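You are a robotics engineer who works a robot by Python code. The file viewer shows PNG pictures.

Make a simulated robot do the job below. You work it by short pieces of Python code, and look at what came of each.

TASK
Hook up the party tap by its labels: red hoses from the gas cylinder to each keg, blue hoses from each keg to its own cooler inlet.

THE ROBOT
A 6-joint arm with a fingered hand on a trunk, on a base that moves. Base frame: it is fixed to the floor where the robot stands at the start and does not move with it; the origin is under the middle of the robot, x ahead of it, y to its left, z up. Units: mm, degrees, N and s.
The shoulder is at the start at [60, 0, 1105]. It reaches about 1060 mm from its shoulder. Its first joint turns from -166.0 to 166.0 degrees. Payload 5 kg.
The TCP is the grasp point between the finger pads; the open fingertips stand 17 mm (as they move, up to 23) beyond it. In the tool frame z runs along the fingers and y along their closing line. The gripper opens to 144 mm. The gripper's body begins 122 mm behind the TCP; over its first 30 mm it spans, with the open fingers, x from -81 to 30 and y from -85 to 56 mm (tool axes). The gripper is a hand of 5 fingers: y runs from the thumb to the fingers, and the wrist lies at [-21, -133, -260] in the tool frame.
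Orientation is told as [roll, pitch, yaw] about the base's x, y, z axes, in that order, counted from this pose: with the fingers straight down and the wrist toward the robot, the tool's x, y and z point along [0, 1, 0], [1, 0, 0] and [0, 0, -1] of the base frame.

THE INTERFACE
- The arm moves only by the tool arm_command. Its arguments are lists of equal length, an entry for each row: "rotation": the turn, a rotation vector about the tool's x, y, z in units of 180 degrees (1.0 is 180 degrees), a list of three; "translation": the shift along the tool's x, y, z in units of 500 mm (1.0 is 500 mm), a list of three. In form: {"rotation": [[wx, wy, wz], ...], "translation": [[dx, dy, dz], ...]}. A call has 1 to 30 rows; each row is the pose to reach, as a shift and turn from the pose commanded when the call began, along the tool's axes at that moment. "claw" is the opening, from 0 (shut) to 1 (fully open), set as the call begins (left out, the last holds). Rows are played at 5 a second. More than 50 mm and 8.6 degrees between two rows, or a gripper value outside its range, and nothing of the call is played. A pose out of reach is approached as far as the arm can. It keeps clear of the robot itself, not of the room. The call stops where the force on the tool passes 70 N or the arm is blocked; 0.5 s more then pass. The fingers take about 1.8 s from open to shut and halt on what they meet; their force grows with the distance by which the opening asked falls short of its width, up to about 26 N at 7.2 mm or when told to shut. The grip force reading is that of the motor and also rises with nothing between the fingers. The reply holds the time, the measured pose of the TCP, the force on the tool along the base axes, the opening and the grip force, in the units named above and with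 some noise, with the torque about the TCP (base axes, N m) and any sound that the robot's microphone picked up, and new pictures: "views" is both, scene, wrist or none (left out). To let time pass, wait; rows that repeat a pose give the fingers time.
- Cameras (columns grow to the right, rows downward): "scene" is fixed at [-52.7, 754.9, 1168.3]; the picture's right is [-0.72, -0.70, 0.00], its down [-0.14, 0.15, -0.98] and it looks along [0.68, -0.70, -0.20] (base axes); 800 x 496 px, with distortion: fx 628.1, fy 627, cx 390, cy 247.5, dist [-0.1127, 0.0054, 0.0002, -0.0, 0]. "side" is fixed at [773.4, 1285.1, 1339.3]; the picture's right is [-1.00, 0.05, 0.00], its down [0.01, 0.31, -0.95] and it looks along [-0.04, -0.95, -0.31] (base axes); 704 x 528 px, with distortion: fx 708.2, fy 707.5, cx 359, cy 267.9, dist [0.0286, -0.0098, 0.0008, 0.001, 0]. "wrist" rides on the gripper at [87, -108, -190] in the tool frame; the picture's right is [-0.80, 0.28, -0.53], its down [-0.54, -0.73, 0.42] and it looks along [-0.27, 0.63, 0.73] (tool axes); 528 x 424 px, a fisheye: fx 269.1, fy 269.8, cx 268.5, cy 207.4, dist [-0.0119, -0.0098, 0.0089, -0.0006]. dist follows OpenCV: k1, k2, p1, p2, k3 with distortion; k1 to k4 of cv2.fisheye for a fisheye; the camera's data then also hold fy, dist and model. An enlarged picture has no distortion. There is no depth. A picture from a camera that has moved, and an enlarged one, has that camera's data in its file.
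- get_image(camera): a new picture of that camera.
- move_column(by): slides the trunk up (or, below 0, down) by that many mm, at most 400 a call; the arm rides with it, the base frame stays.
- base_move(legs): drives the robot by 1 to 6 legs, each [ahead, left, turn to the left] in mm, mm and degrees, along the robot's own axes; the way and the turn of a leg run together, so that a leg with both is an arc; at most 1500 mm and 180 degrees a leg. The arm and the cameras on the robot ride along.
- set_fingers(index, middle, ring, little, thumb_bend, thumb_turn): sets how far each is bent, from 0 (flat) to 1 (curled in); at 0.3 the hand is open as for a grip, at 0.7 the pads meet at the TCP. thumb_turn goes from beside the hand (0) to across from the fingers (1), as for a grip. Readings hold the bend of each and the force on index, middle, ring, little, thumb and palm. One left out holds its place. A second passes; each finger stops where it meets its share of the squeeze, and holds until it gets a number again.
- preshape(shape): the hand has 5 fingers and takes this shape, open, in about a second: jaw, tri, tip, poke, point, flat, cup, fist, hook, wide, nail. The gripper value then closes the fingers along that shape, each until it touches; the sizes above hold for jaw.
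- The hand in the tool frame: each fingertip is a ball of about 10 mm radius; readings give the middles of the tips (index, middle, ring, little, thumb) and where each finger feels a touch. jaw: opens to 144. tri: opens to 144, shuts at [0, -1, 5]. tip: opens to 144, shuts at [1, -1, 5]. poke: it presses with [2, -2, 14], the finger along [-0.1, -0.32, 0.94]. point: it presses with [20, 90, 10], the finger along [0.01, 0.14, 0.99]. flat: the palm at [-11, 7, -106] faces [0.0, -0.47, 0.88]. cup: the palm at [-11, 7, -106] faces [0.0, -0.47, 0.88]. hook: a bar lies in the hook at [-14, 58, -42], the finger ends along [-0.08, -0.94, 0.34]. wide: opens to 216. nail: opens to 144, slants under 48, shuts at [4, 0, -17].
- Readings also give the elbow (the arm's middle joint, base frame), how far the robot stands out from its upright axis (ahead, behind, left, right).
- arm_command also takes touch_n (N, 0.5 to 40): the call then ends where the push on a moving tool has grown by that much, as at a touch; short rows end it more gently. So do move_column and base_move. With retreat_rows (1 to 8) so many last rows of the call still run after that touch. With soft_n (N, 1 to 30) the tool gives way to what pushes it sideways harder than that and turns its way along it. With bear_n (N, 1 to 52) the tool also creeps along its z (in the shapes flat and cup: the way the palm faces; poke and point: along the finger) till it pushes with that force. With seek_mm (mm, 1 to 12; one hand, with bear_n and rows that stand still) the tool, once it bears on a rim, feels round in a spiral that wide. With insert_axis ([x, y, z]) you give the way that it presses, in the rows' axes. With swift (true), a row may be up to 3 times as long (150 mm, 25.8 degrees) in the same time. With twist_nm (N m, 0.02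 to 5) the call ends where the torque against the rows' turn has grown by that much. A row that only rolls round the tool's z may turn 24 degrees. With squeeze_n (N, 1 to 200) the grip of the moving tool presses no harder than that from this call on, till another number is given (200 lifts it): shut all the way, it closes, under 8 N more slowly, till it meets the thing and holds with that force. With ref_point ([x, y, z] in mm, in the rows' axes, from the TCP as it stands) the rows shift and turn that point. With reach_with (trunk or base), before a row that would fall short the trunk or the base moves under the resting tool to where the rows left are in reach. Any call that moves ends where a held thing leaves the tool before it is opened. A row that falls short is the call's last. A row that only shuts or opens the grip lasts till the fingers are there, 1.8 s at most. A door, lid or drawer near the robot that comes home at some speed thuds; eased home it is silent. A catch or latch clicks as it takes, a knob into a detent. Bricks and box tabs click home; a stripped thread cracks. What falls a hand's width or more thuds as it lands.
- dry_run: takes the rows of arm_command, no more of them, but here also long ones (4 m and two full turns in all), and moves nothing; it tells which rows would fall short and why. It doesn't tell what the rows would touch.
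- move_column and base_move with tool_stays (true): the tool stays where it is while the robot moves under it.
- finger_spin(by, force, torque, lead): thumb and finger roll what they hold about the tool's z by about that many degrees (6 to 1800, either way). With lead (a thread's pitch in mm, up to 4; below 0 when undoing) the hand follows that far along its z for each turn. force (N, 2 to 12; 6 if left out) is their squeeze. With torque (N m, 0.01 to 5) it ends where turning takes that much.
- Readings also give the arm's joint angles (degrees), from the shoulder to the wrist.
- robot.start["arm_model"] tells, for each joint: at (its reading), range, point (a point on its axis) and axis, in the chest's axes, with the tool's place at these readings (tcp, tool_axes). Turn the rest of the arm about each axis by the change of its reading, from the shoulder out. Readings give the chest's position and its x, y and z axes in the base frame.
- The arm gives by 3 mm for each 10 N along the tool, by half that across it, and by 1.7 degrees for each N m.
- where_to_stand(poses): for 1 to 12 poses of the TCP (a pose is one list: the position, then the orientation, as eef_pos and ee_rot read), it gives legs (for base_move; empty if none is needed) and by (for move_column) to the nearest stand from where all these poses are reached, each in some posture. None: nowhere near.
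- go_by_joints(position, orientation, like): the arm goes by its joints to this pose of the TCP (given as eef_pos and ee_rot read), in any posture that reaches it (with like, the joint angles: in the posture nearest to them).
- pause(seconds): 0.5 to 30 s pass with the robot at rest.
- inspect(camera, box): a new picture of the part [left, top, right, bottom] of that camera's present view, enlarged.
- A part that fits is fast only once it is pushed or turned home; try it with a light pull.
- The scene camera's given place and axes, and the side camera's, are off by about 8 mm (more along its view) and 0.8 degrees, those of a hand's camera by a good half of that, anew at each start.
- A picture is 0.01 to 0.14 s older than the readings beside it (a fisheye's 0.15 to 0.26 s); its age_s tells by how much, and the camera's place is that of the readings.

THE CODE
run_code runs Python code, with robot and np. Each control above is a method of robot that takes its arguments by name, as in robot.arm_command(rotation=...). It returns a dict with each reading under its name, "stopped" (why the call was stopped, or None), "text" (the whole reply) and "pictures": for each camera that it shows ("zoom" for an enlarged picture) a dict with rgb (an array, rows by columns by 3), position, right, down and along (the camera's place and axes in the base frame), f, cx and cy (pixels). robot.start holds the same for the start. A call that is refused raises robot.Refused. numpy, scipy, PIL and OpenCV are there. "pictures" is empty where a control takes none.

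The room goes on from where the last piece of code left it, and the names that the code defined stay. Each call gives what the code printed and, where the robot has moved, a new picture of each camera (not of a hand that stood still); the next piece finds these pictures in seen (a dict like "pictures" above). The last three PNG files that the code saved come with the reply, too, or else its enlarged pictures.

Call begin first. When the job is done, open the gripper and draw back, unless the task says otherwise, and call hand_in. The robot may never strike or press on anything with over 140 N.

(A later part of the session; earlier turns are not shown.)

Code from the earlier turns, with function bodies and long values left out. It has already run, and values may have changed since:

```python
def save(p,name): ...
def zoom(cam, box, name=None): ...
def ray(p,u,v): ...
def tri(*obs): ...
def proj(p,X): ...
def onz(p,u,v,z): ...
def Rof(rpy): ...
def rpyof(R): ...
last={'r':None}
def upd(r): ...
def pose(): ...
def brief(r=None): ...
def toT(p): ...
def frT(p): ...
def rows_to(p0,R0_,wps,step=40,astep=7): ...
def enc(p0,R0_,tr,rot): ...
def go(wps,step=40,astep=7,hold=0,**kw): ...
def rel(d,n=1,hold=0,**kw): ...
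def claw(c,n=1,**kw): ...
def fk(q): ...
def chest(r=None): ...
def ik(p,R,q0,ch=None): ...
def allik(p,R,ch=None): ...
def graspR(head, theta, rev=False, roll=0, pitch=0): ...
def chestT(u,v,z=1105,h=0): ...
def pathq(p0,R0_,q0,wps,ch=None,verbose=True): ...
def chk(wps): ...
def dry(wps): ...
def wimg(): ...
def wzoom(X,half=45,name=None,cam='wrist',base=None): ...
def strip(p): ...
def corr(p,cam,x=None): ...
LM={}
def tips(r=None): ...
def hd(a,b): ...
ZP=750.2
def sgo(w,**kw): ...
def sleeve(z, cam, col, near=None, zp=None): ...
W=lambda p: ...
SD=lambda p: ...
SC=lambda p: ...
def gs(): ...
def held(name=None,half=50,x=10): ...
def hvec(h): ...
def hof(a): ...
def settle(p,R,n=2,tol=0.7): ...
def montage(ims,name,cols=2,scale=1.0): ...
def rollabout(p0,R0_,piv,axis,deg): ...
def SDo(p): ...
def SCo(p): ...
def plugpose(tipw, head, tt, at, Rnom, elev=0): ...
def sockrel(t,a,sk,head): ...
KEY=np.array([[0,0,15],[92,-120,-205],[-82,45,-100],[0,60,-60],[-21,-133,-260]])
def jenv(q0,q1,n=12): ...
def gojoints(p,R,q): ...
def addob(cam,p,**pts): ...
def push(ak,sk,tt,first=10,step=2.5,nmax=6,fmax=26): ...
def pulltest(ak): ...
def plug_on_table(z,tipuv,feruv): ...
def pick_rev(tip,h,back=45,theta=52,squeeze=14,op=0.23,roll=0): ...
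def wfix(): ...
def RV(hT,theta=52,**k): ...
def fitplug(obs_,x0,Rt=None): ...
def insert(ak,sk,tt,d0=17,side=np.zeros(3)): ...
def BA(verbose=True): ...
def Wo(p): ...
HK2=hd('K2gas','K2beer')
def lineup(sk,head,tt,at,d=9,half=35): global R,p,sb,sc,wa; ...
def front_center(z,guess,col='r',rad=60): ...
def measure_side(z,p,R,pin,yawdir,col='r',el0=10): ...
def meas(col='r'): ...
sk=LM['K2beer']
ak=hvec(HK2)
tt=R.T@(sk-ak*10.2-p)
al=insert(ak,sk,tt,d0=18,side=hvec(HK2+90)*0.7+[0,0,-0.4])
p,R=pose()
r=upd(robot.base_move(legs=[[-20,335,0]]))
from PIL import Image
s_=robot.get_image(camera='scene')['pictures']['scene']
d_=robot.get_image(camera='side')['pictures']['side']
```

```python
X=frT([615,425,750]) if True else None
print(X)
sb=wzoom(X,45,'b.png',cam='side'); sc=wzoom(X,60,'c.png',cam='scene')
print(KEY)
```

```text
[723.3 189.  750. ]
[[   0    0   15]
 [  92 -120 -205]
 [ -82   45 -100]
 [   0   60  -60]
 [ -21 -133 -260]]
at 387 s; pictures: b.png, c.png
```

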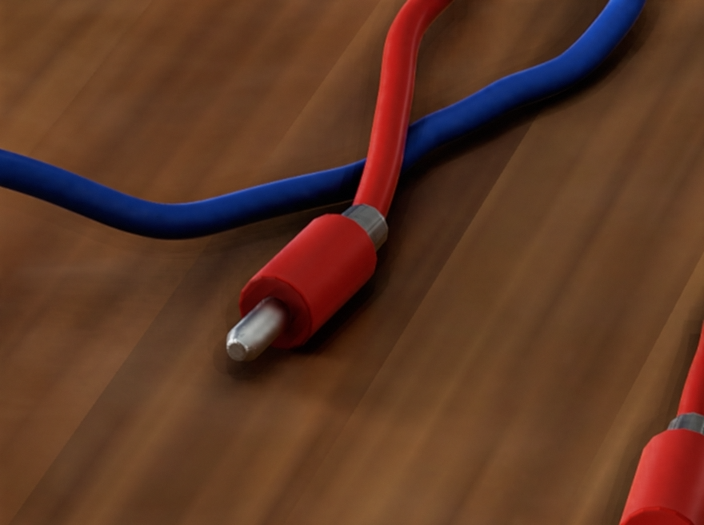

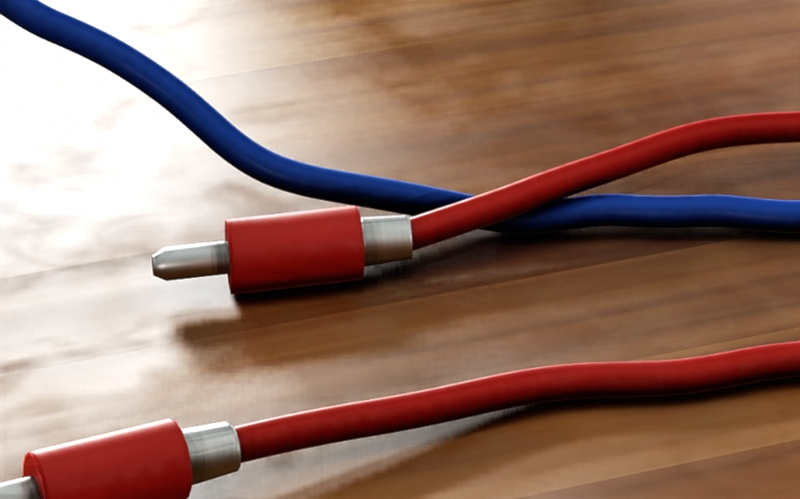

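```python
t,a,e=fitplug([(SD(sb),237,351,0),(SD(sb),275,312,18),(SC(sc),153,265,0),(SC(sc),229,257,18),(SC(sc),363,242,50),(SC(sc),411,237,62)],np.r_[X,60,0])
print(toT(t),hof(a)+20,np.degrees(np.arcsin(a[2])),e)
for uv in [(0,168),(90,200),(175,222),(270,198),(350,180),(420,137),(500,95),(570,68),(625,10)]:
    q=onz(SD(sb),*uv,744.5); d=q-t; print(uv,toT(q),'along %.0f left %.0f'%(d@hvec(hof(a)),d@hvec(hof(a)+90)))
print()
for uv in [(20,10),(130,65),(250,160),(330,187),(420,200),(520,215),(620,210),(780,215)]:
    q=onz(SC(sc),*uv,744.5); d=q-t; print(uv,toT(q),'along %.0f left %.0f'%(d@hvec(hof(a)),d@hvec(hof(a)+90)))
tR1,aR1=t,a
g=t-hvec(hof(a))*43; g[2]=754
for hh in (hof(a),hof(a)-15):
  for th in (52,48):
    Rp=graspR(hh,th,True); print(round(hh+20),th,toT(KEY@Rp.T+g).round().tolist())
```

```text
[620.8 482.9 749.2] 80.42609380225723 0.23585331828003994 0.4054947525868329
(0, 168) [702.  411.4 744.5] along -57 left -92
(90, 200) [676.9 419.9 744.5] along -53 left -66
(175, 222) [655.1 424.1 744.5] along -52 left -44
(270, 198) [638.1 407.  744.5] along -72 left -30
(350, 180) [623.3 393.4 744.5] along -88 left -17
(420, 137) [614.  368.4 744.5] along -114 left -12
(500, 95) [602.1 342.4 744.5] along -142 left -5
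(570, 68) [589.9 323.9 744.5] along -162 left 4
(625, 10) [585.2 289.8 744.5] along -196 left 3

(20, 10) [818.1 474.1 744.5] along 24 left -196
(130, 65) [763.2 455.5 744.5] along -3 left -145
(250, 160) [684.4 442.7 744.5] along -29 left -69
(330, 187) [658.7 428.7 744.5] along -47 left -46
(420, 200) [641.  410.3 744.5] along -68 left -32
(520, 215) [621.3 390.2 744.5] along -91 left -16
(620, 210) [613.6 366.4 744.5] along -116 left -12
(780, 215) [593.5 330.9 744.5] along -154 left 2
80 52 [[616.0, 452.0, 745.0], [696.0, 205.0, 808.0], [565.0, 420.0, 880.0], [547.0, 404.0, 791.0], [713.0, 229.0, 931.0]]
80 48 [[616.0, 452.0, 744.0], [696.0, 210.0, 823.0], [566.0, 429.0, 882.0], [547.0, 407.0, 794.0], [715.0, 242.0, 944.0]]
65 52 [[619.0, 451.0, 745.0], [632.0, 192.0, 808.0], [561.0, 433.0, 880.0], [539.0, 422.0, 791.0], [655.0, 211.0, 931.0]]
65 48 [[618.0, 451.0, 744.0], [634.0, 196.0, 823.0], [565.0, 442.0, 882.0], [541.0, 425.0, 794.0], [660.0, 222.0, 944.0]]
at 387 s; pictures: none, as the robot has not moved
```

```python
w=[(frT([560,330,1110]),RV(30)),(frT([570,445,1020]),RV(76)),(frT([590,445,850]),RV(78))]
r=sgo(w,step=35,astep=6,hold=2,claw=0.23)
wa=wzoom(tR1-aR1*35,45,'a.png')
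```

```text
ok min [   2.    -6.4   92.3 -101.2 -116.3   -0.7] max [ 39.9  48.5 126.7 -89.4 -86.9  25.7] end [   2.    48.5   92.3 -101.2 -103.6   -0.7] err 0.0 dq 2.5
every row is in reach
t 391.7 pos [707.8, 217.6, 849.9] T [590.7 446.6 849.9] rot [-52.0, 0.0, 147.8] F [-0.2, 0.4, 0.6] op 30.7 gf 0.1 q [2.0, 48.3, 0.0, 92.6, -101.1, -103.4, -0.8] stop None {}
at 392 s; pictures: scene, wrist, side, a.png
```

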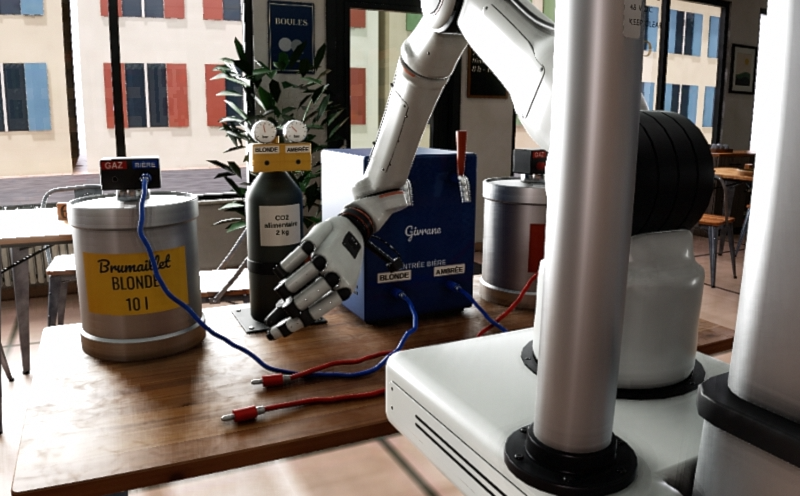

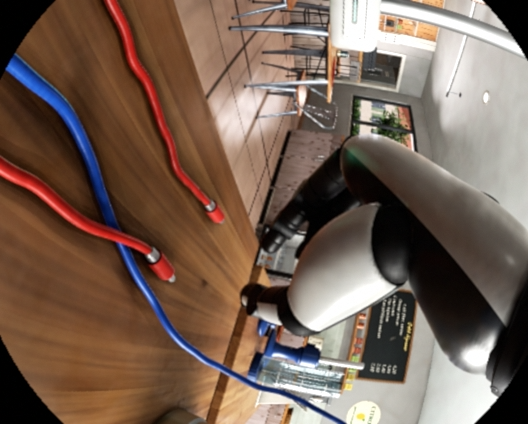

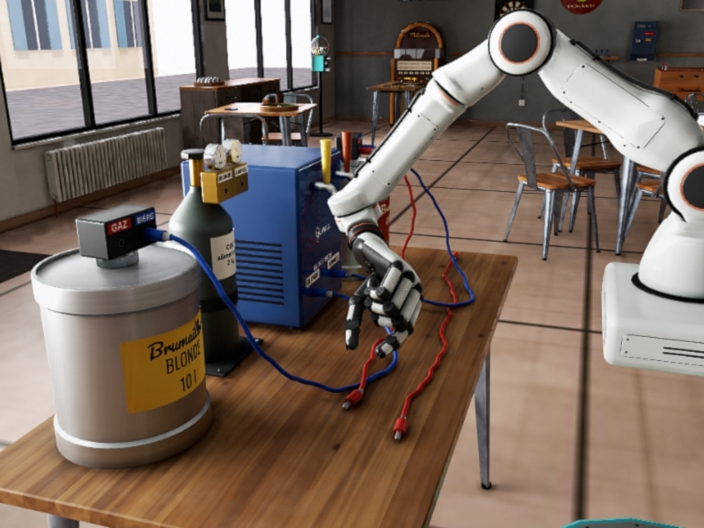

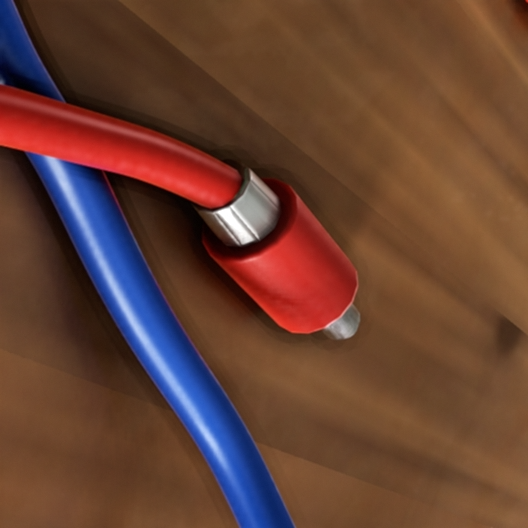

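```python
for s,uv in ((62,(222,188)),(50,(249,219)),(18,(318,294)),(2,(345,323))):
    q=onz(W(wa),*uv,ZP); print(s,toT(q),toT(tR1-aR1*s), np.round(proj(W(wa),tR1-aR1*s)))
for uv in [(70,190),(130,300),(190,395),(265,520)]:
    q=onz(W(wa),*uv,744.5); d=q-tR1; print(uv,toT(q),'along %.0f left %.0f'%(d@aR1,d@hvec(hof(aR1)+90)))
tip,h=plug_on_table(wa,(347,325),(222,188))
print(toT(tip))
```

```text
62 [611.5 420.8 750.2] [610.5 421.8 749. ] [222. 183.]
50 [613.5 432.  750.2] [612.5 433.6 749. ] [251. 215.]
18 [618.7 464.5 750.2] [617.8 465.2 749.1] [317. 290.]
2 [621.  479.1 750.2] [620.5 480.9 749.2] [346. 322.]
(70, 190) [623.1 394.9 744.5] along -86 left -17
(130, 300) [634.  420.2 744.5] along -60 left -23
(190, 395) [644.6 448.  744.5] along -30 left -29
(265, 520) [661.9 491.7 744.5] along 15 left -39
tip [621.2 480.2 750.2] fer [611.5 420.8 750.2] len 60.2 head 60.8
[621.3 481.1 750.2]
at 392 s; pictures: none, as the robot has not moved
```

```python
from scipy.interpolate import interp1d
sp=np.array([(0,168),(45,182),(90,201),(130,215),(175,222),(220,212),(270,198),(310,189),(350,180),(420,137),(500,95),(570,68)],float)
f=interp1d(np.arange(len(sp)),sp,axis=0); S=f(np.linspace(0,len(sp)-1,300))
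for uv in [(70,190),(100,245),(130,300),(160,350),(190,395),(228,450),(265,520)]:
    o,d=ray(W(wa),*uv); best=None
    for s in S:
        o2,d2=ray(SD(sb),*s); n=np.cross(d,d2); n/=np.linalg.norm(n); e=abs((o2-o)@n)
        if best is None or e<best[0]:
            A=np.stack([d,-d2],1); k=np.linalg.lstsq(A,o2-o,rcond=None)[0]; best=(e,o+d*k[0])
    q=best[1]; dd=q-tip; print(uv,toT(q),'e %.1f along %.0f left %.0f'%(best[0],dd@hvec(h),dd@hvec(h+90)), np.round(proj(SC(sc),q)))
print(last['r']['fingertips'])
```

```text
(70, 190) [623.2 394.4 745. ] e 0.0 along -85 left -16 [502. 213.]
(100, 245) [628.7 404.2 747. ] e 0.1 along -75 left -20 [458. 205.]
(130, 300) [634.6 414.5 749.1] e 0.0 along -64 left -24 [411. 195.]
(160, 350) [640.1 425.1 751. ] e 0.0 along -52 left -27 [364. 187.]
(190, 395) [645.1 435.5 753.3] e 0.0 along -41 left -31 [318. 179.]
(228, 450) [651.6 447.1 757.6] e 0.1 along -29 left -35 [265. 161.]
(265, 520) [660.8 457.  764.7] e 0.1 along -17 left -43 [216. 128.]
[[0.3, 26.6, 5.6], [-12.2, -6.2, -66.4], [-34.7, -8.7, -78.7], [-51.6, -11.0, -88.3], [0.3, -28.4, 3.6]]
at 392 s; pictures: none, as the robot has not moved
```

```python
tip=(tip+tR1)/2; tip[2]=ZP; h=60.5; lf=hvec(h+90)
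r=pick_rev(tip+lf*3.5,h,back=43,op=0.19)
p,R=pose(); wa=wzoom(p,45,'a.png'); sb=wzoom(p,35,'b.png',cam='side')
```

```text
ok min [   2.    51.5   81.1 -103.1 -104.9   -3.5] max [   2.1   61.7   89.6 -101.6 -103.2   -1.3] end [   2.1   61.7   81.1 -103.1 -103.2   -3.5] err 0.0 dq 3.4
every row is in reach
t 393.3 pos [723.8, 203.9, 768.2] T [610.4 439.2 768.2] rot [-51.9, 0.0, 150.9] F [0.6, 0.7, 0.2] op 26.3 gf 0.0 q [2.1, 61.7, 0.0, 80.8, -103.3, -103.5, -3.3] stop None {}
t 396.0 pos [725.1, 203.5, 756.7] T [611.8 439.2 756.7] rot [-51.8, 0.1, 150.4] F [-2.0, 0.5, 0.5] op 27.4 gf 0.1 q [2.1, 62.8, 0.0, 80.6, -103.4, -102.3, -4.2] stop stopped in row 7: the force on the tool changed by as much as was asked; the commanded pose now lies on the row's line, as far along as the tool got {}
   op 27.4 ff [0.0, 0.1, 0.0, 0.0, 0.0, 0.0] touch None meanF None
[[589.9 447.  752.7]
 [637.6 438.2 754.8]]
at 396 s; pictures: scene, wrist, side, a.png, b.png
```

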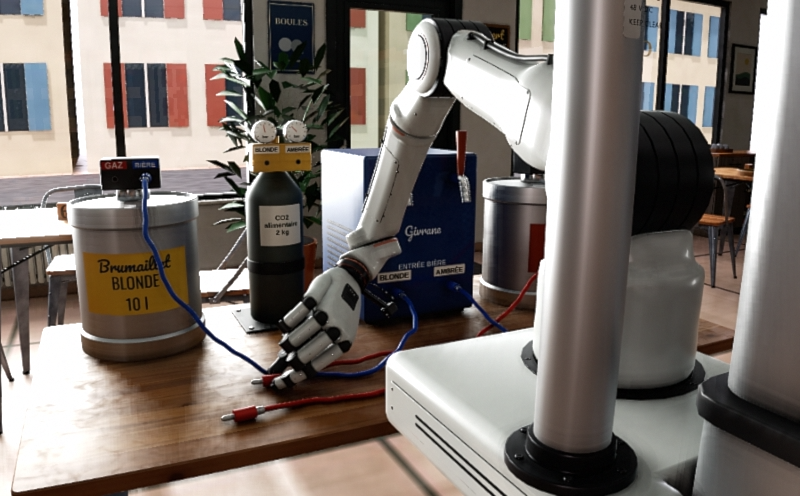

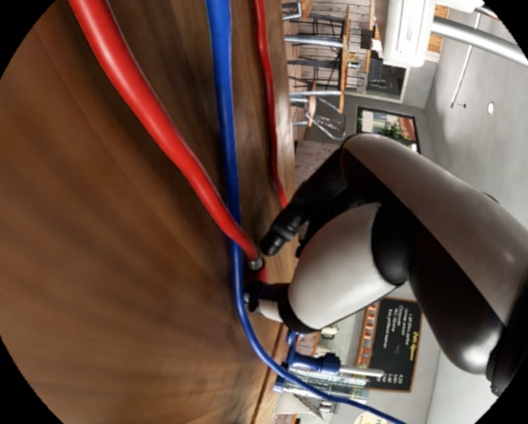

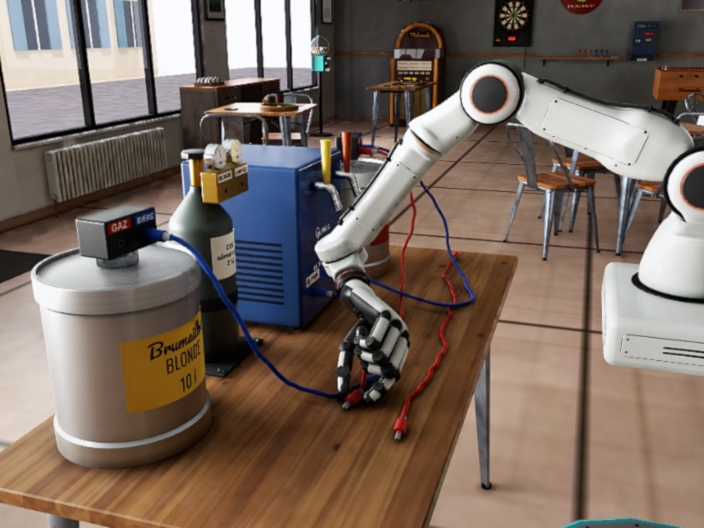

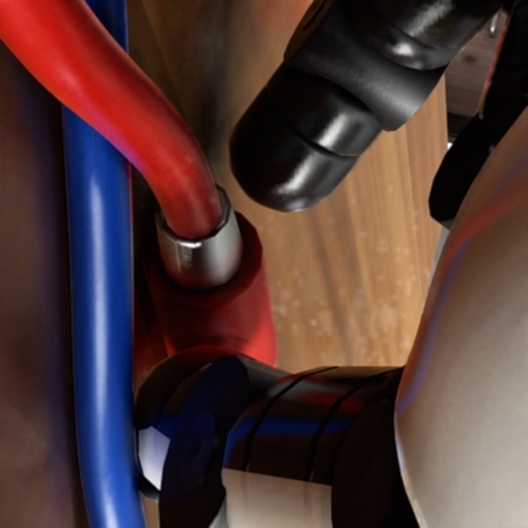

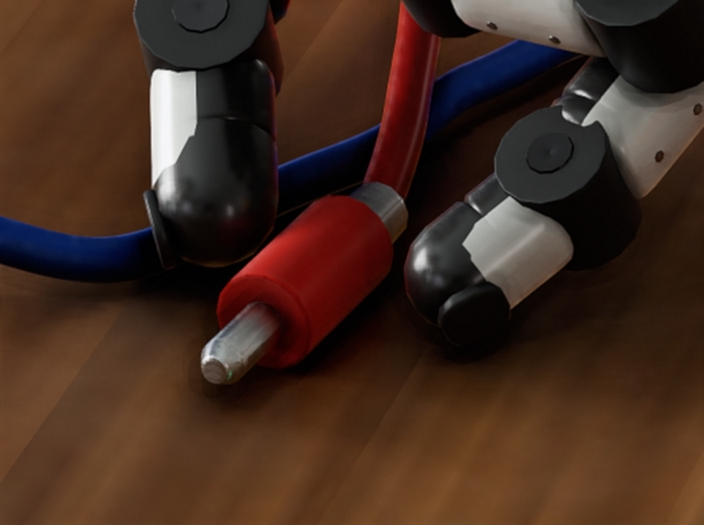

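```python
r=rel(-lf*5+[0,0,0.5],n=4,hold=2); brief(); gs()
r=rel([0,0,-6],n=6,touch_n=2.5); brief(); gs(); print(toT(tips()[[0,4]]))
p,R=pose(); wa=wzoom(p,45,'a.png'); sb=wzoom(p,35,'b.png',cam='side')
```

```text
t 397.4 pos [727.6, 201.1, 758.5] T [614.9 437.8 758.5] rot [-51.8, 0.1, 150.4] F [-1.1, -0.4, 2.2] op 27.6 gf 0.0 q [2.1, 63.4, 0.0, 79.3, -103.2, -103.0, -3.4] stop None {}
   op 27.6 ff [0.1, 0.0, 0.1, 0.0, 0.1, 0.0] touch None meanF [-1.41, -0.04, 1.72]
t 398.5 pos [727.8, 200.9, 758.5] T [615.2 437.7 758.5] rot [-51.9, 0.3, 150.2] F [-2.0, -0.3, 2.1] op 26.8 gf 0.0 q [2.1, 63.4, 0.0, 79.3, -103.2, -102.9, -3.5] stop stopped in row 3: the force on the tool changed by as much as was asked; the commanded pose now lies on the row's line, as far along as the tool got {}
   op 26.8 ff [0.0, 0.1, 0.0, 0.0, 0.0, 0.1] touch None meanF None
[[593.3 445.6 754.5]
 [640.9 437.9 755.2]]
at 399 s; pictures: scene, wrist, side, a.png, b.png
```

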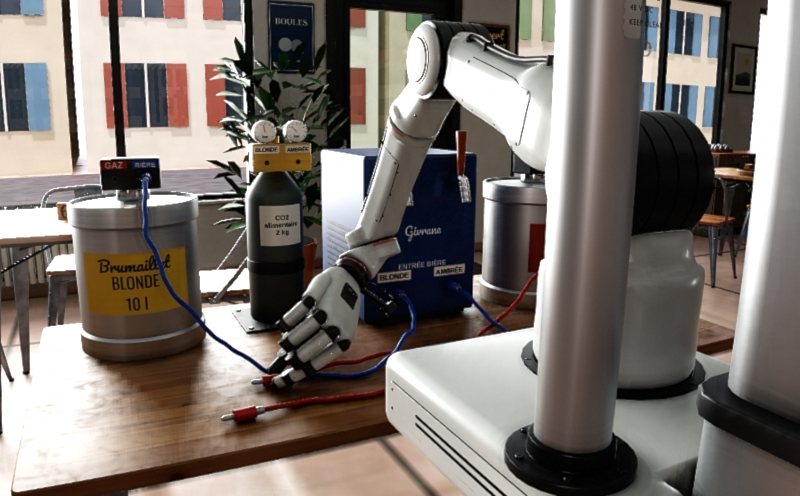

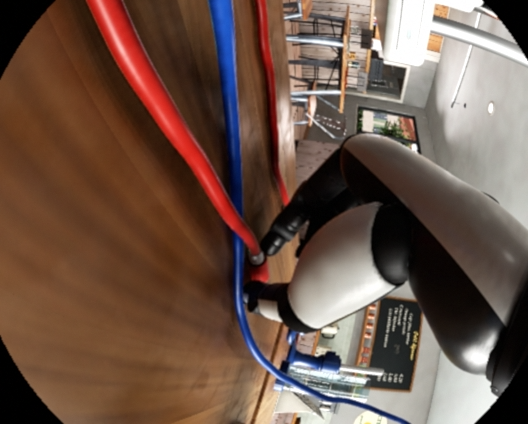

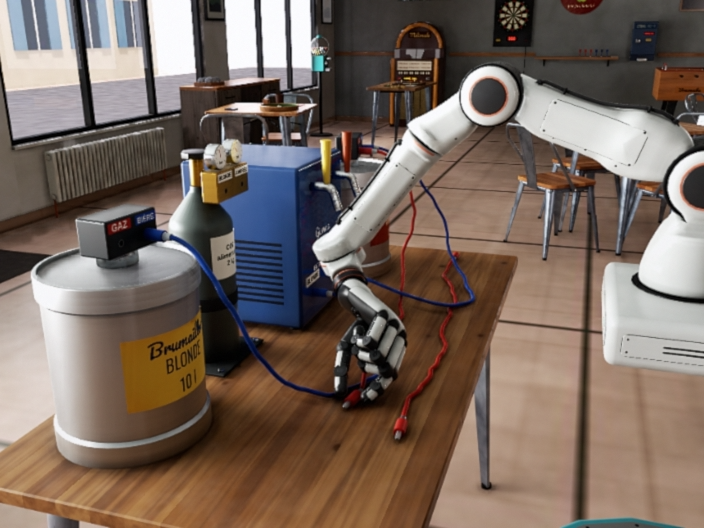

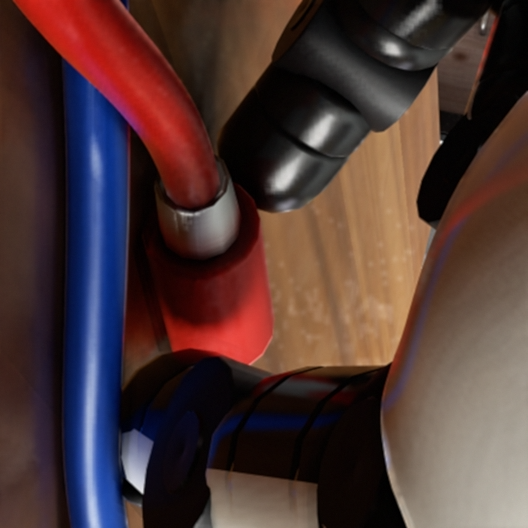

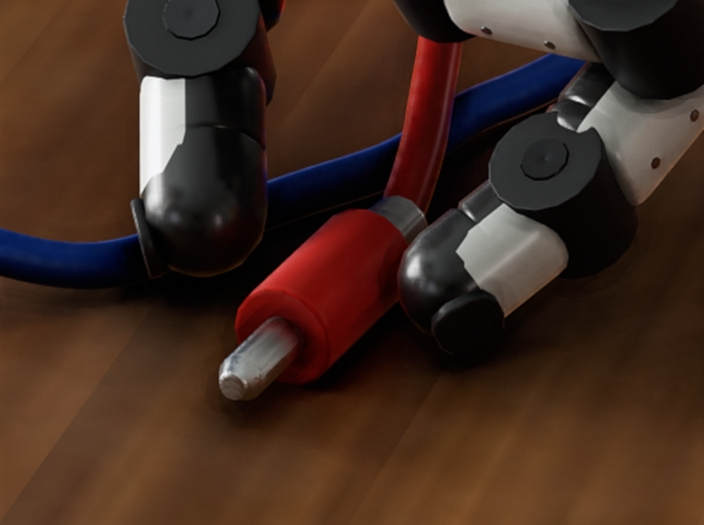

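```python
r=rel(lf*4.5+[0,0,0.5],n=3,hold=2); brief(); gs()
r=rel([0,0,-7],n=7,touch_n=3); brief(); gs(); print(toT(tips()[[0,4]]))
p,R=pose(); wa=wzoom(p,45,'a.png'); sb=wzoom(p,35,'b.png',cam='side'); sc=wzoom(frT([700,200,810]),60,'c.png',cam='scene')
```

```text
t 399.7 pos [725.5, 205.1, 757.1] T [611.6 440.9 757.1] rot [-51.9, 0.2, 150.2] F [-0.6, -0.2, 0.5] op 29.2 gf 0.1 q [2.1, 62.9, 0.0, 80.5, -103.4, -102.4, -4.1] stop None {}
   op 29.2 ff [0.0, 0.0, 0.1, 0.1, 0.0, 0.1] touch None meanF [0.51, -0.08, -0.17]
t 401.1 pos [723.6, 203.8, 754.0] T [610.3 439.  754. ] rot [-51.8, 0.1, 150.2] F [0.0, 0.0, 2.8] op 25.0 gf 0.0 q [2.1, 63.3, 0.0, 80.3, -103.4, -102.2, -4.3] stop stopped in row 5: the force on the tool changed by as much as was asked; the commanded pose now lies on the row's line, as far along as the tool got {}
   op 25.0 ff [1.2, 0.0, 0.0, 0.0, 0.5, 0.1] touch [[3.5, 25.7, 17.7], None, None, None, [4.1, -29.8, 17.5]] meanF None
[[589.  447.5 750.2]
 [635.  439.4 751.5]]
at 401 s; pictures: scene, wrist, side, a.png, b.png, c.png
```

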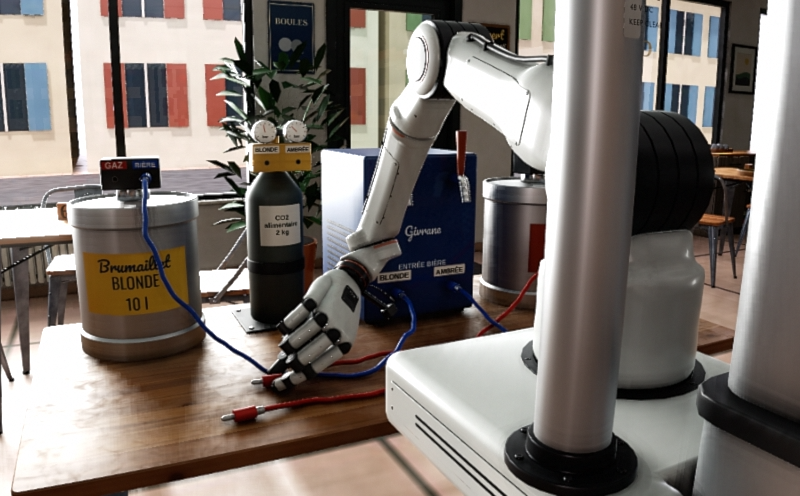

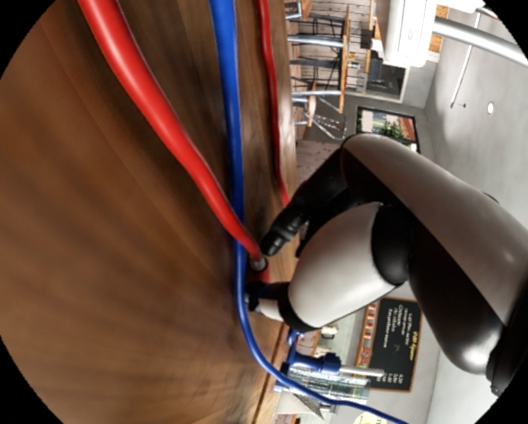

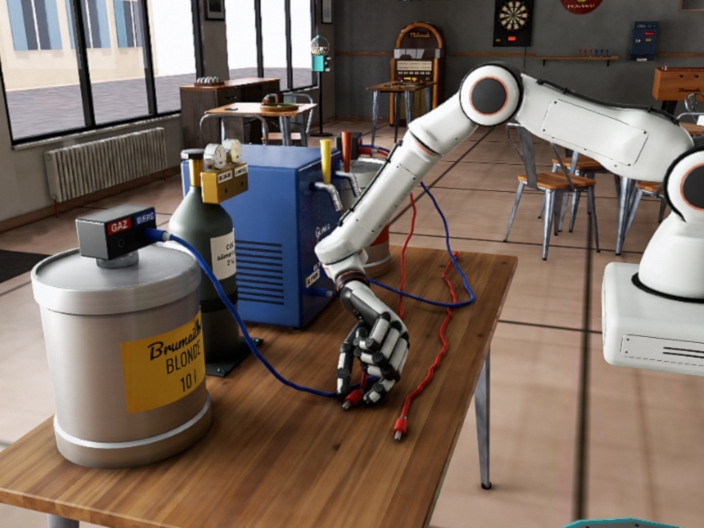

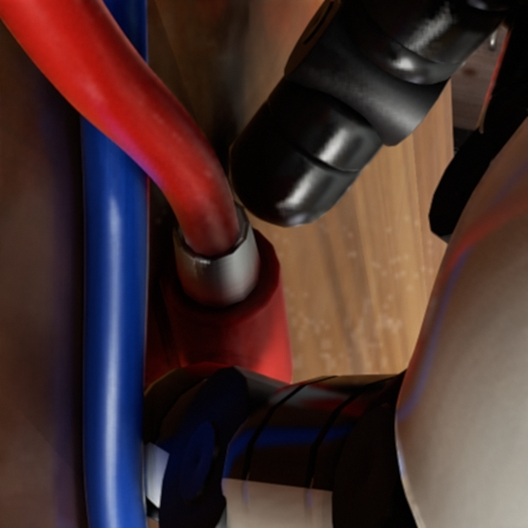

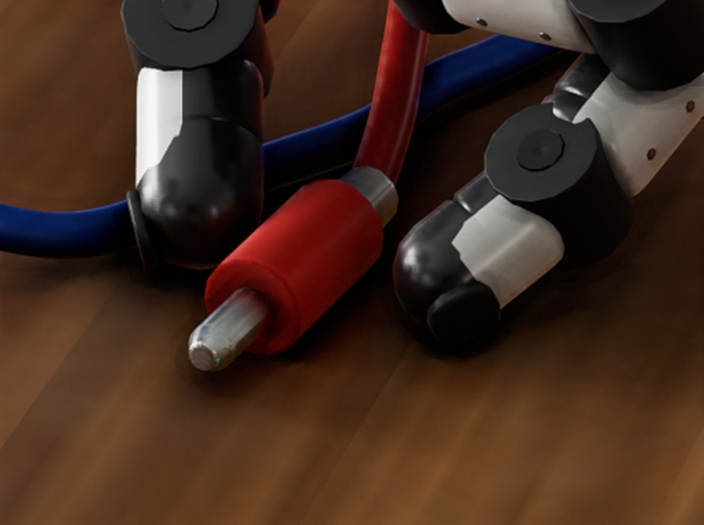

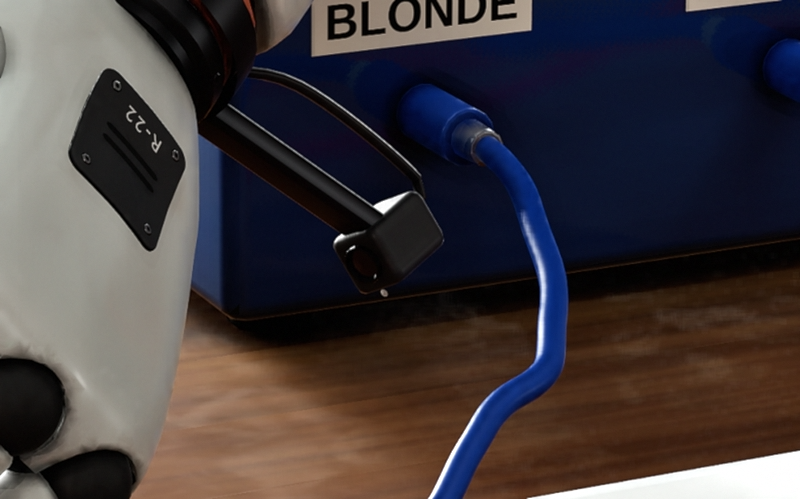

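```python
r=rel([0,0,0.6]-lf*1.0,n=1,hold=1)
r=claw(0.0,n=8,squeeze_n=200); brief(); gs()
r=rel([0,0,30],n=6,hold=2); brief(); gs()
p,R=pose(); wa=wzoom(p,45,'a.png'); sb=wzoom(p,35,'b.png',cam='side'); sc=wzoom(p,45,'c.png',cam='scene')
```

```text
t 404.0 pos [725.5, 203.7, 756.9] T [612.1 439.6 756.9] rot [-52.0, -0.1, 150.2] F [-1.2, 0.0, 2.9] op 7.4 gf 26.0 q [2.2, 63.4, 0.0, 79.9, -103.2, -102.8, -3.9] stop None {}
   op 7.4 ff [28.5, 0.1, 0.0, 0.1, 24.7, 0.0] touch [[1.8, 9.2, 7.5], None, None, None, [0.2, -8.2, 4.3]] meanF [-0.27, 0.7, 2.83]
t 405.7 pos [725.5, 203.8, 785.1] T [612.  439.6 785.1] rot [-51.8, 0.0, 150.3] F [-0.3, -0.5, 0.2] op 7.8 gf 11.9 q [2.1, 59.5, 0.0, 82.2, -102.7, -104.1, -2.1] stop None {}
   op 7.8 ff [13.2, 0.1, 0.0, 0.0, 13.1, 0.0] touch [[0.6, 7.5, 6.3], None, None, None, [-0.1, -8.6, 5.1]] meanF [-0.17, -0.24, -0.07]
at 406 s; pictures: scene, wrist, side, a.png, b.png, c.png
```

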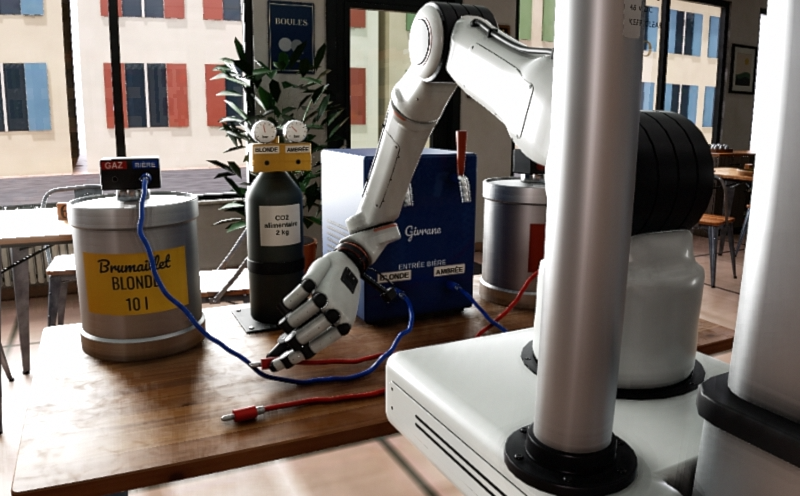

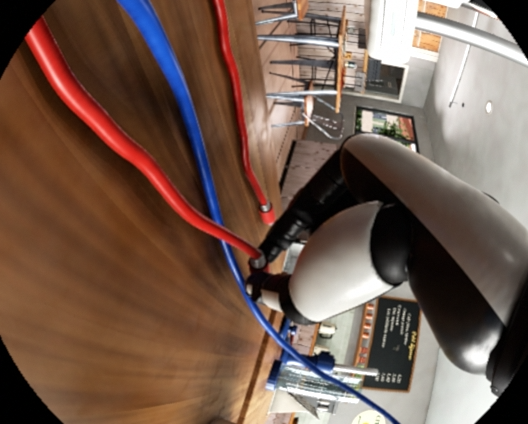

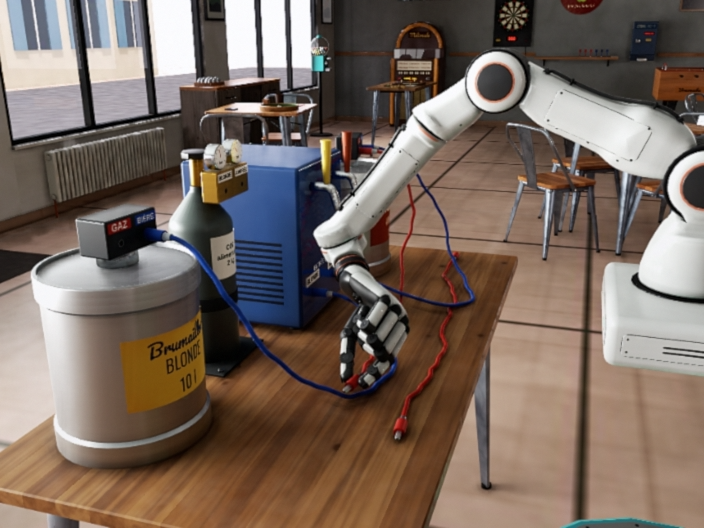

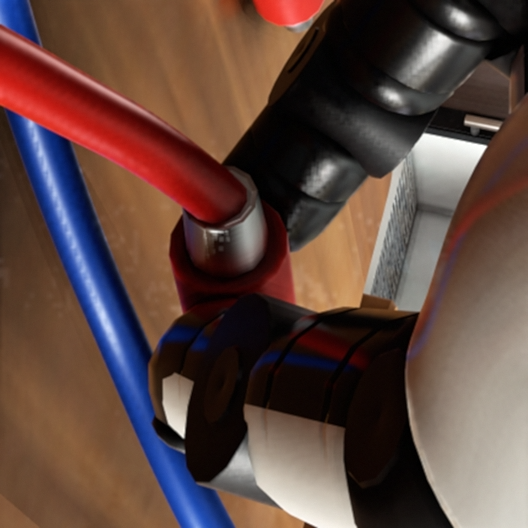

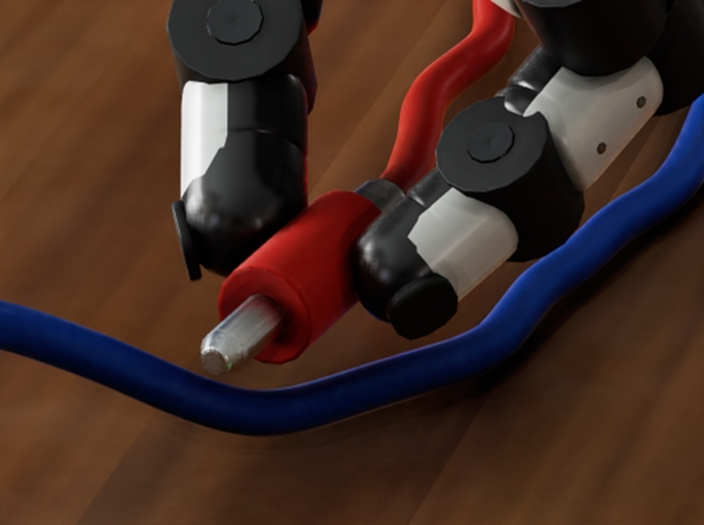

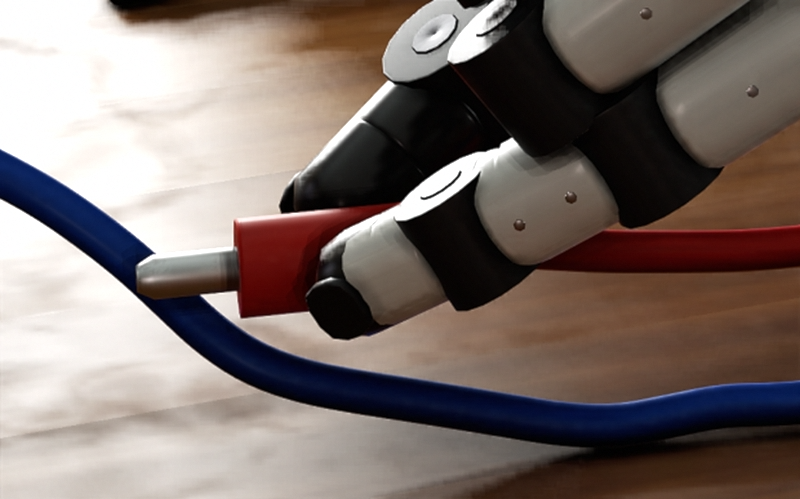

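```python
for k in LM: 
    if 'tip' not in k: print(k,toT(LM[k]).round())
w=[(frT([600,430,850]),RV(72,56)),(frT([630,385,920]),RV(45,62)),(frT([680,345,990]),RV(25,64))]
r=sgo(w,step=25,astep=5,hold=2); gs()
p,R=pose(); sb=wzoom(p,35,'b.png',cam='side')
```

```text
Cam [803.   9. 811.]
Cbl [804. 139. 811.]
Gam [ 868.  317. 1076.]
Gbl [ 869.  379. 1077.]
K1beer [ 884.  599. 1056.]
K1gas [ 891.  653. 1056.]
K2beer [ 824. -279. 1057.]
K2gas [ 814. -226. 1057.]
 ok min [   3.    22.3   85.7 -101.5 -103.3  -12.5] max [ 15.9  56.7 120.7 -72.5 -81.1  -3.1] end [ 15.9  22.3 120.7 -72.5 -81.1 -10.9] err 0.0 dq 3.4
every row is in reach
t 409.0 pos [756.5, 90.9, 990.1] T [679.8 344.2 990.1] rot [-64.3, -0.3, 95.0] F [-0.4, 0.9, -0.2] op 7.6 gf 11.9 q [16.0, 22.6, 0.0, 120.6, -72.2, -81.6, -11.0] stop None {}
   op 7.6 ff [13.3, 0.0, 0.0, 0.1, 13.3, 0.0] touch [[1.0, 7.3, 5.8], None, None, None, [-0.5, -9.0, 4.8]] meanF [0.23, -0.13, 0.13]
at 409 s; pictures: scene, wrist, side, b.png
```

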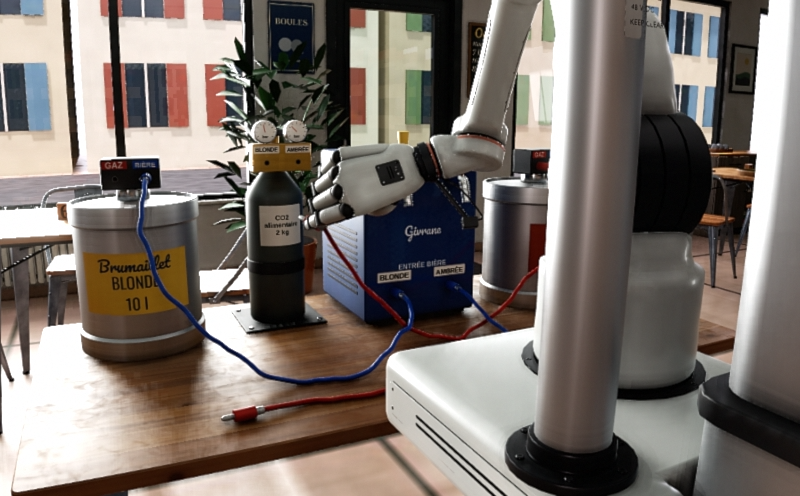

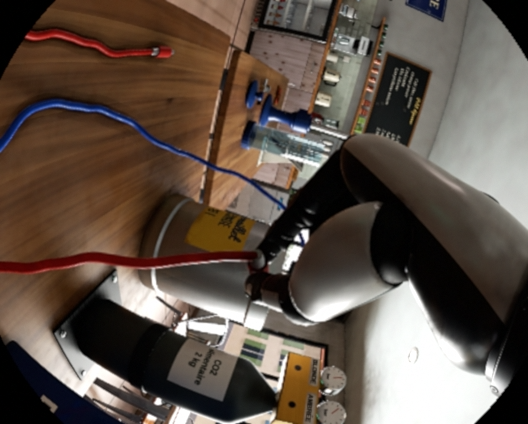

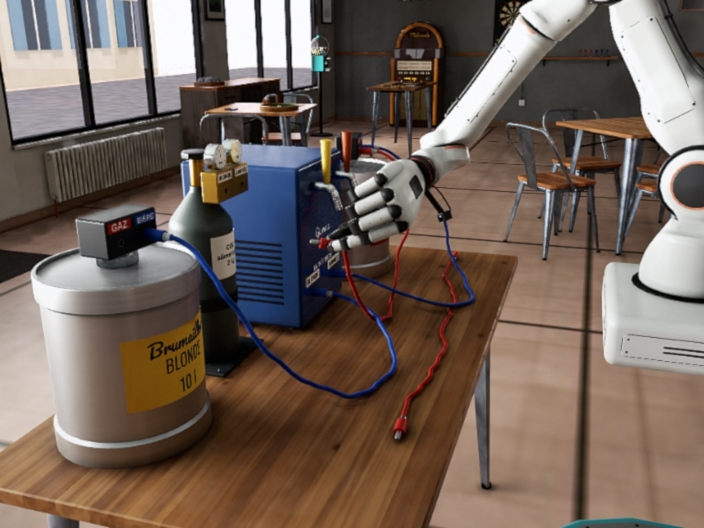

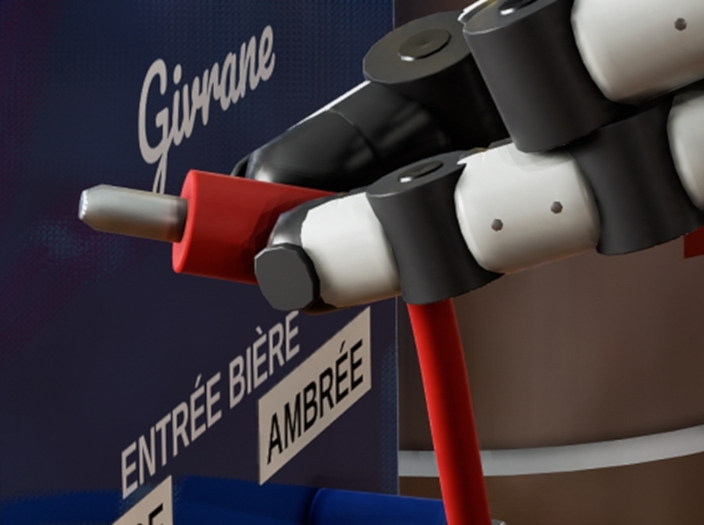

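```python
w=[(frT([760,355,1105]),RV(18,72))]
r=sgo(w,step=12,astep=3,hold=2,touch_n=3); gs()
p,R=pose(); sb=wzoom(p,35,'b.png',cam='side')
sc=zoom('scene',[290,200,560,367],'c.png')
```

```text
ok min [ 11.7  17.4 113.  -71.2 -81.2 -10.2] max [ 15.5  21.7 119.9 -65.8 -76.   -5.9] end [ 11.7  17.4 113.  -65.8 -76.   -5.9] err 0.0 dq 1.2
every row is in reach
t 415.2 pos [834.8, 73.7, 1104.7] T [ 759.2  354.8 1104.7] rot [-71.7, 0.0, 88.3] F [-1.6, -0.8, 0.1] op 6.2 gf 25.6 q [11.7, 17.5, 0.0, 112.6, -66.4, -76.1, -5.3] stop None {}
   op 6.2 ff [27.4, 0.0, 0.0, 0.0, 27.7, 0.0] touch [[2.5, 8.1, 5.9], None, None, None, [1.0, -9.4, 5.5]] meanF [-0.19, -1.07, -0.47]
at 415 s; pictures: scene, wrist, side, b.png, c.png
```

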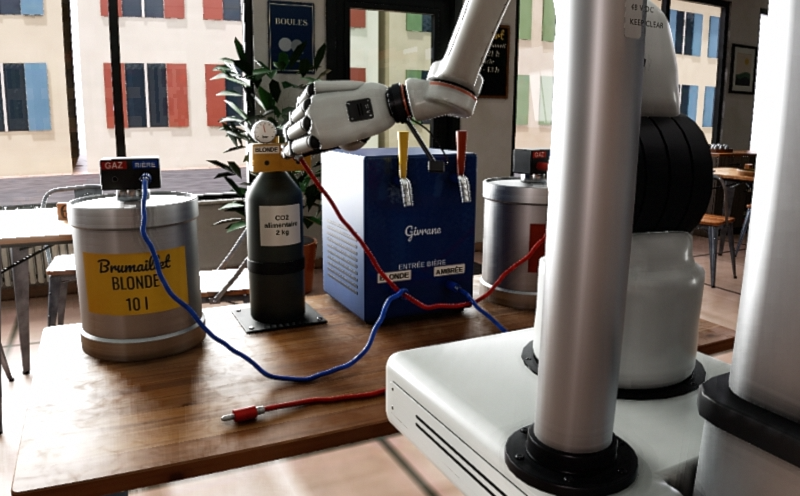

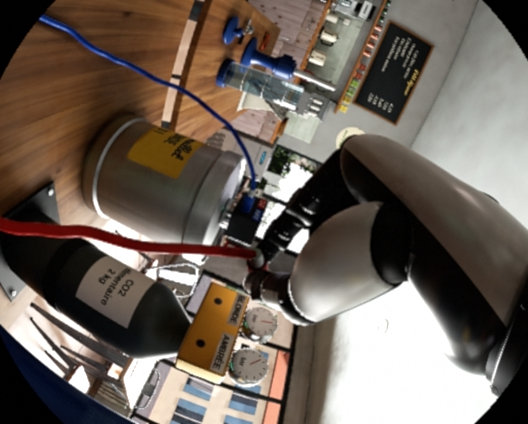

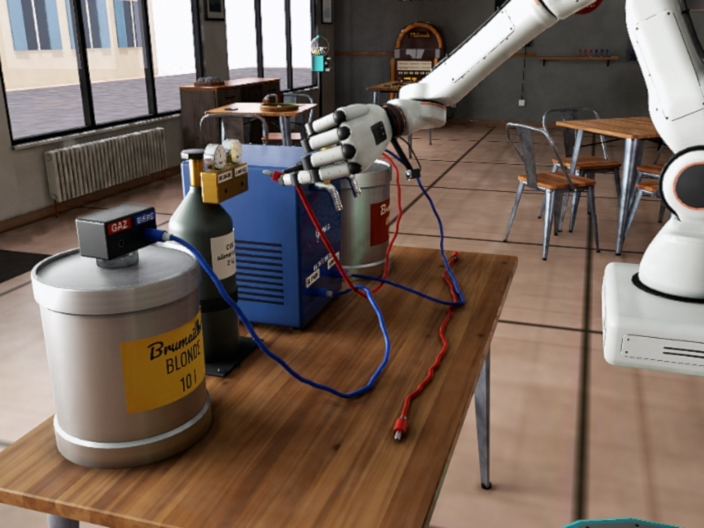

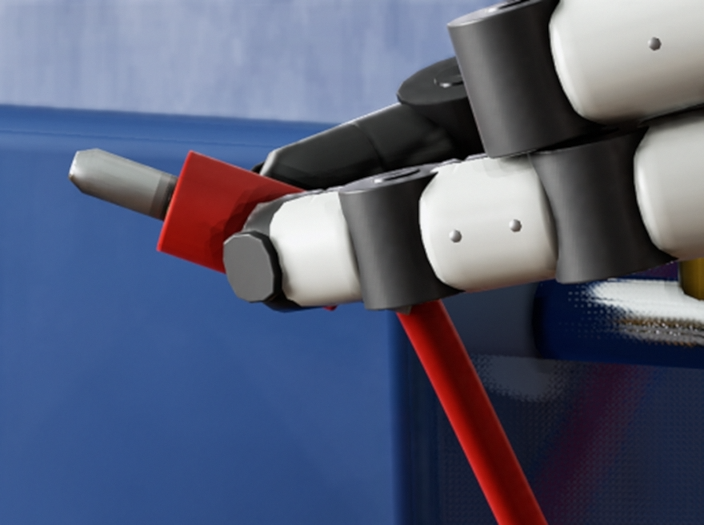

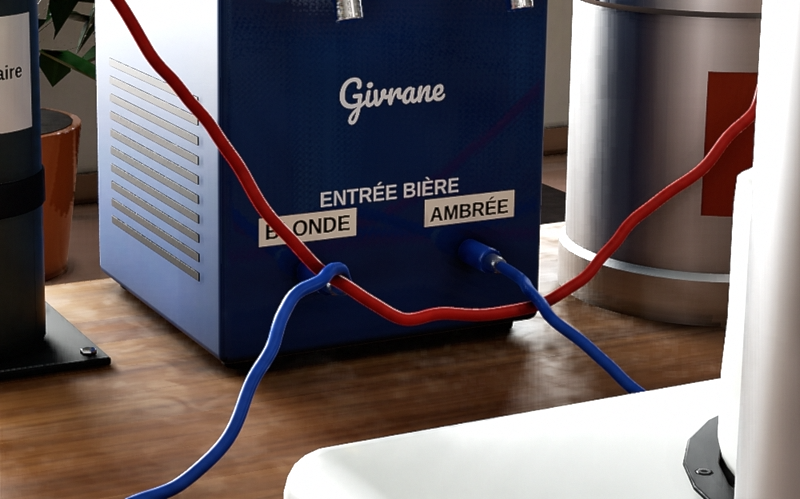

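```python
sk=LM['Gam'].copy(); head=-20.2; ak=hvec(head)
w=[(frT([785,317,1080]),graspR(head,52,True))]
r=sgo(w,step=15,astep=4,hold=3); gs()
p,R=pose(); wa=wzoom(p+ak*20,55,'a.png'); sc=wzoom(p+ak*35,40,'c.png',cam='scene'); sb=wzoom(p+ak*35,40,'b.png',cam='side')
for n in ('Gam','Gbl'): print(n,proj(SD(sb),LM[n]),proj(SC(sc),LM[n]),proj(Wo(wa),LM[n]))
```

```text
ok min [  7.8  14.9 107.8 -86.4 -73.2  -3.4] max [ 11.5  16.8 112.7 -67.8 -51.   20.4] end [  7.8  15.1 107.8 -86.4 -51.   20.4] err 0.0 dq 4.0
every row is in reach
t 417.8 pos [846.7, 28.9, 1079.1] T [ 785.8  316.7 1079.1] rot [-52.3, 0.1, 69.6] F [0.5, 0.7, -0.7] op 5.7 gf 26.3 q [7.6, 15.1, 0.0, 107.9, -86.1, -50.5, 19.8] stop None {}
   op 5.7 ff [27.1, 0.0, 0.0, 0.1, 27.2, 0.1] touch [[3.3, 8.4, 5.6], None, None, None, [1.8, -9.5, 6.2]] meanF [0.05, -0.46, -0.64]
Gam [124.4 217.6] [314.  217.7] [267.3 377.4]
Gbl [-15.9 277.5] [  2.4 226.2] [331.1 162. ]
at 418 s; pictures: scene, wrist, side, a.png, c.png, b.png
```

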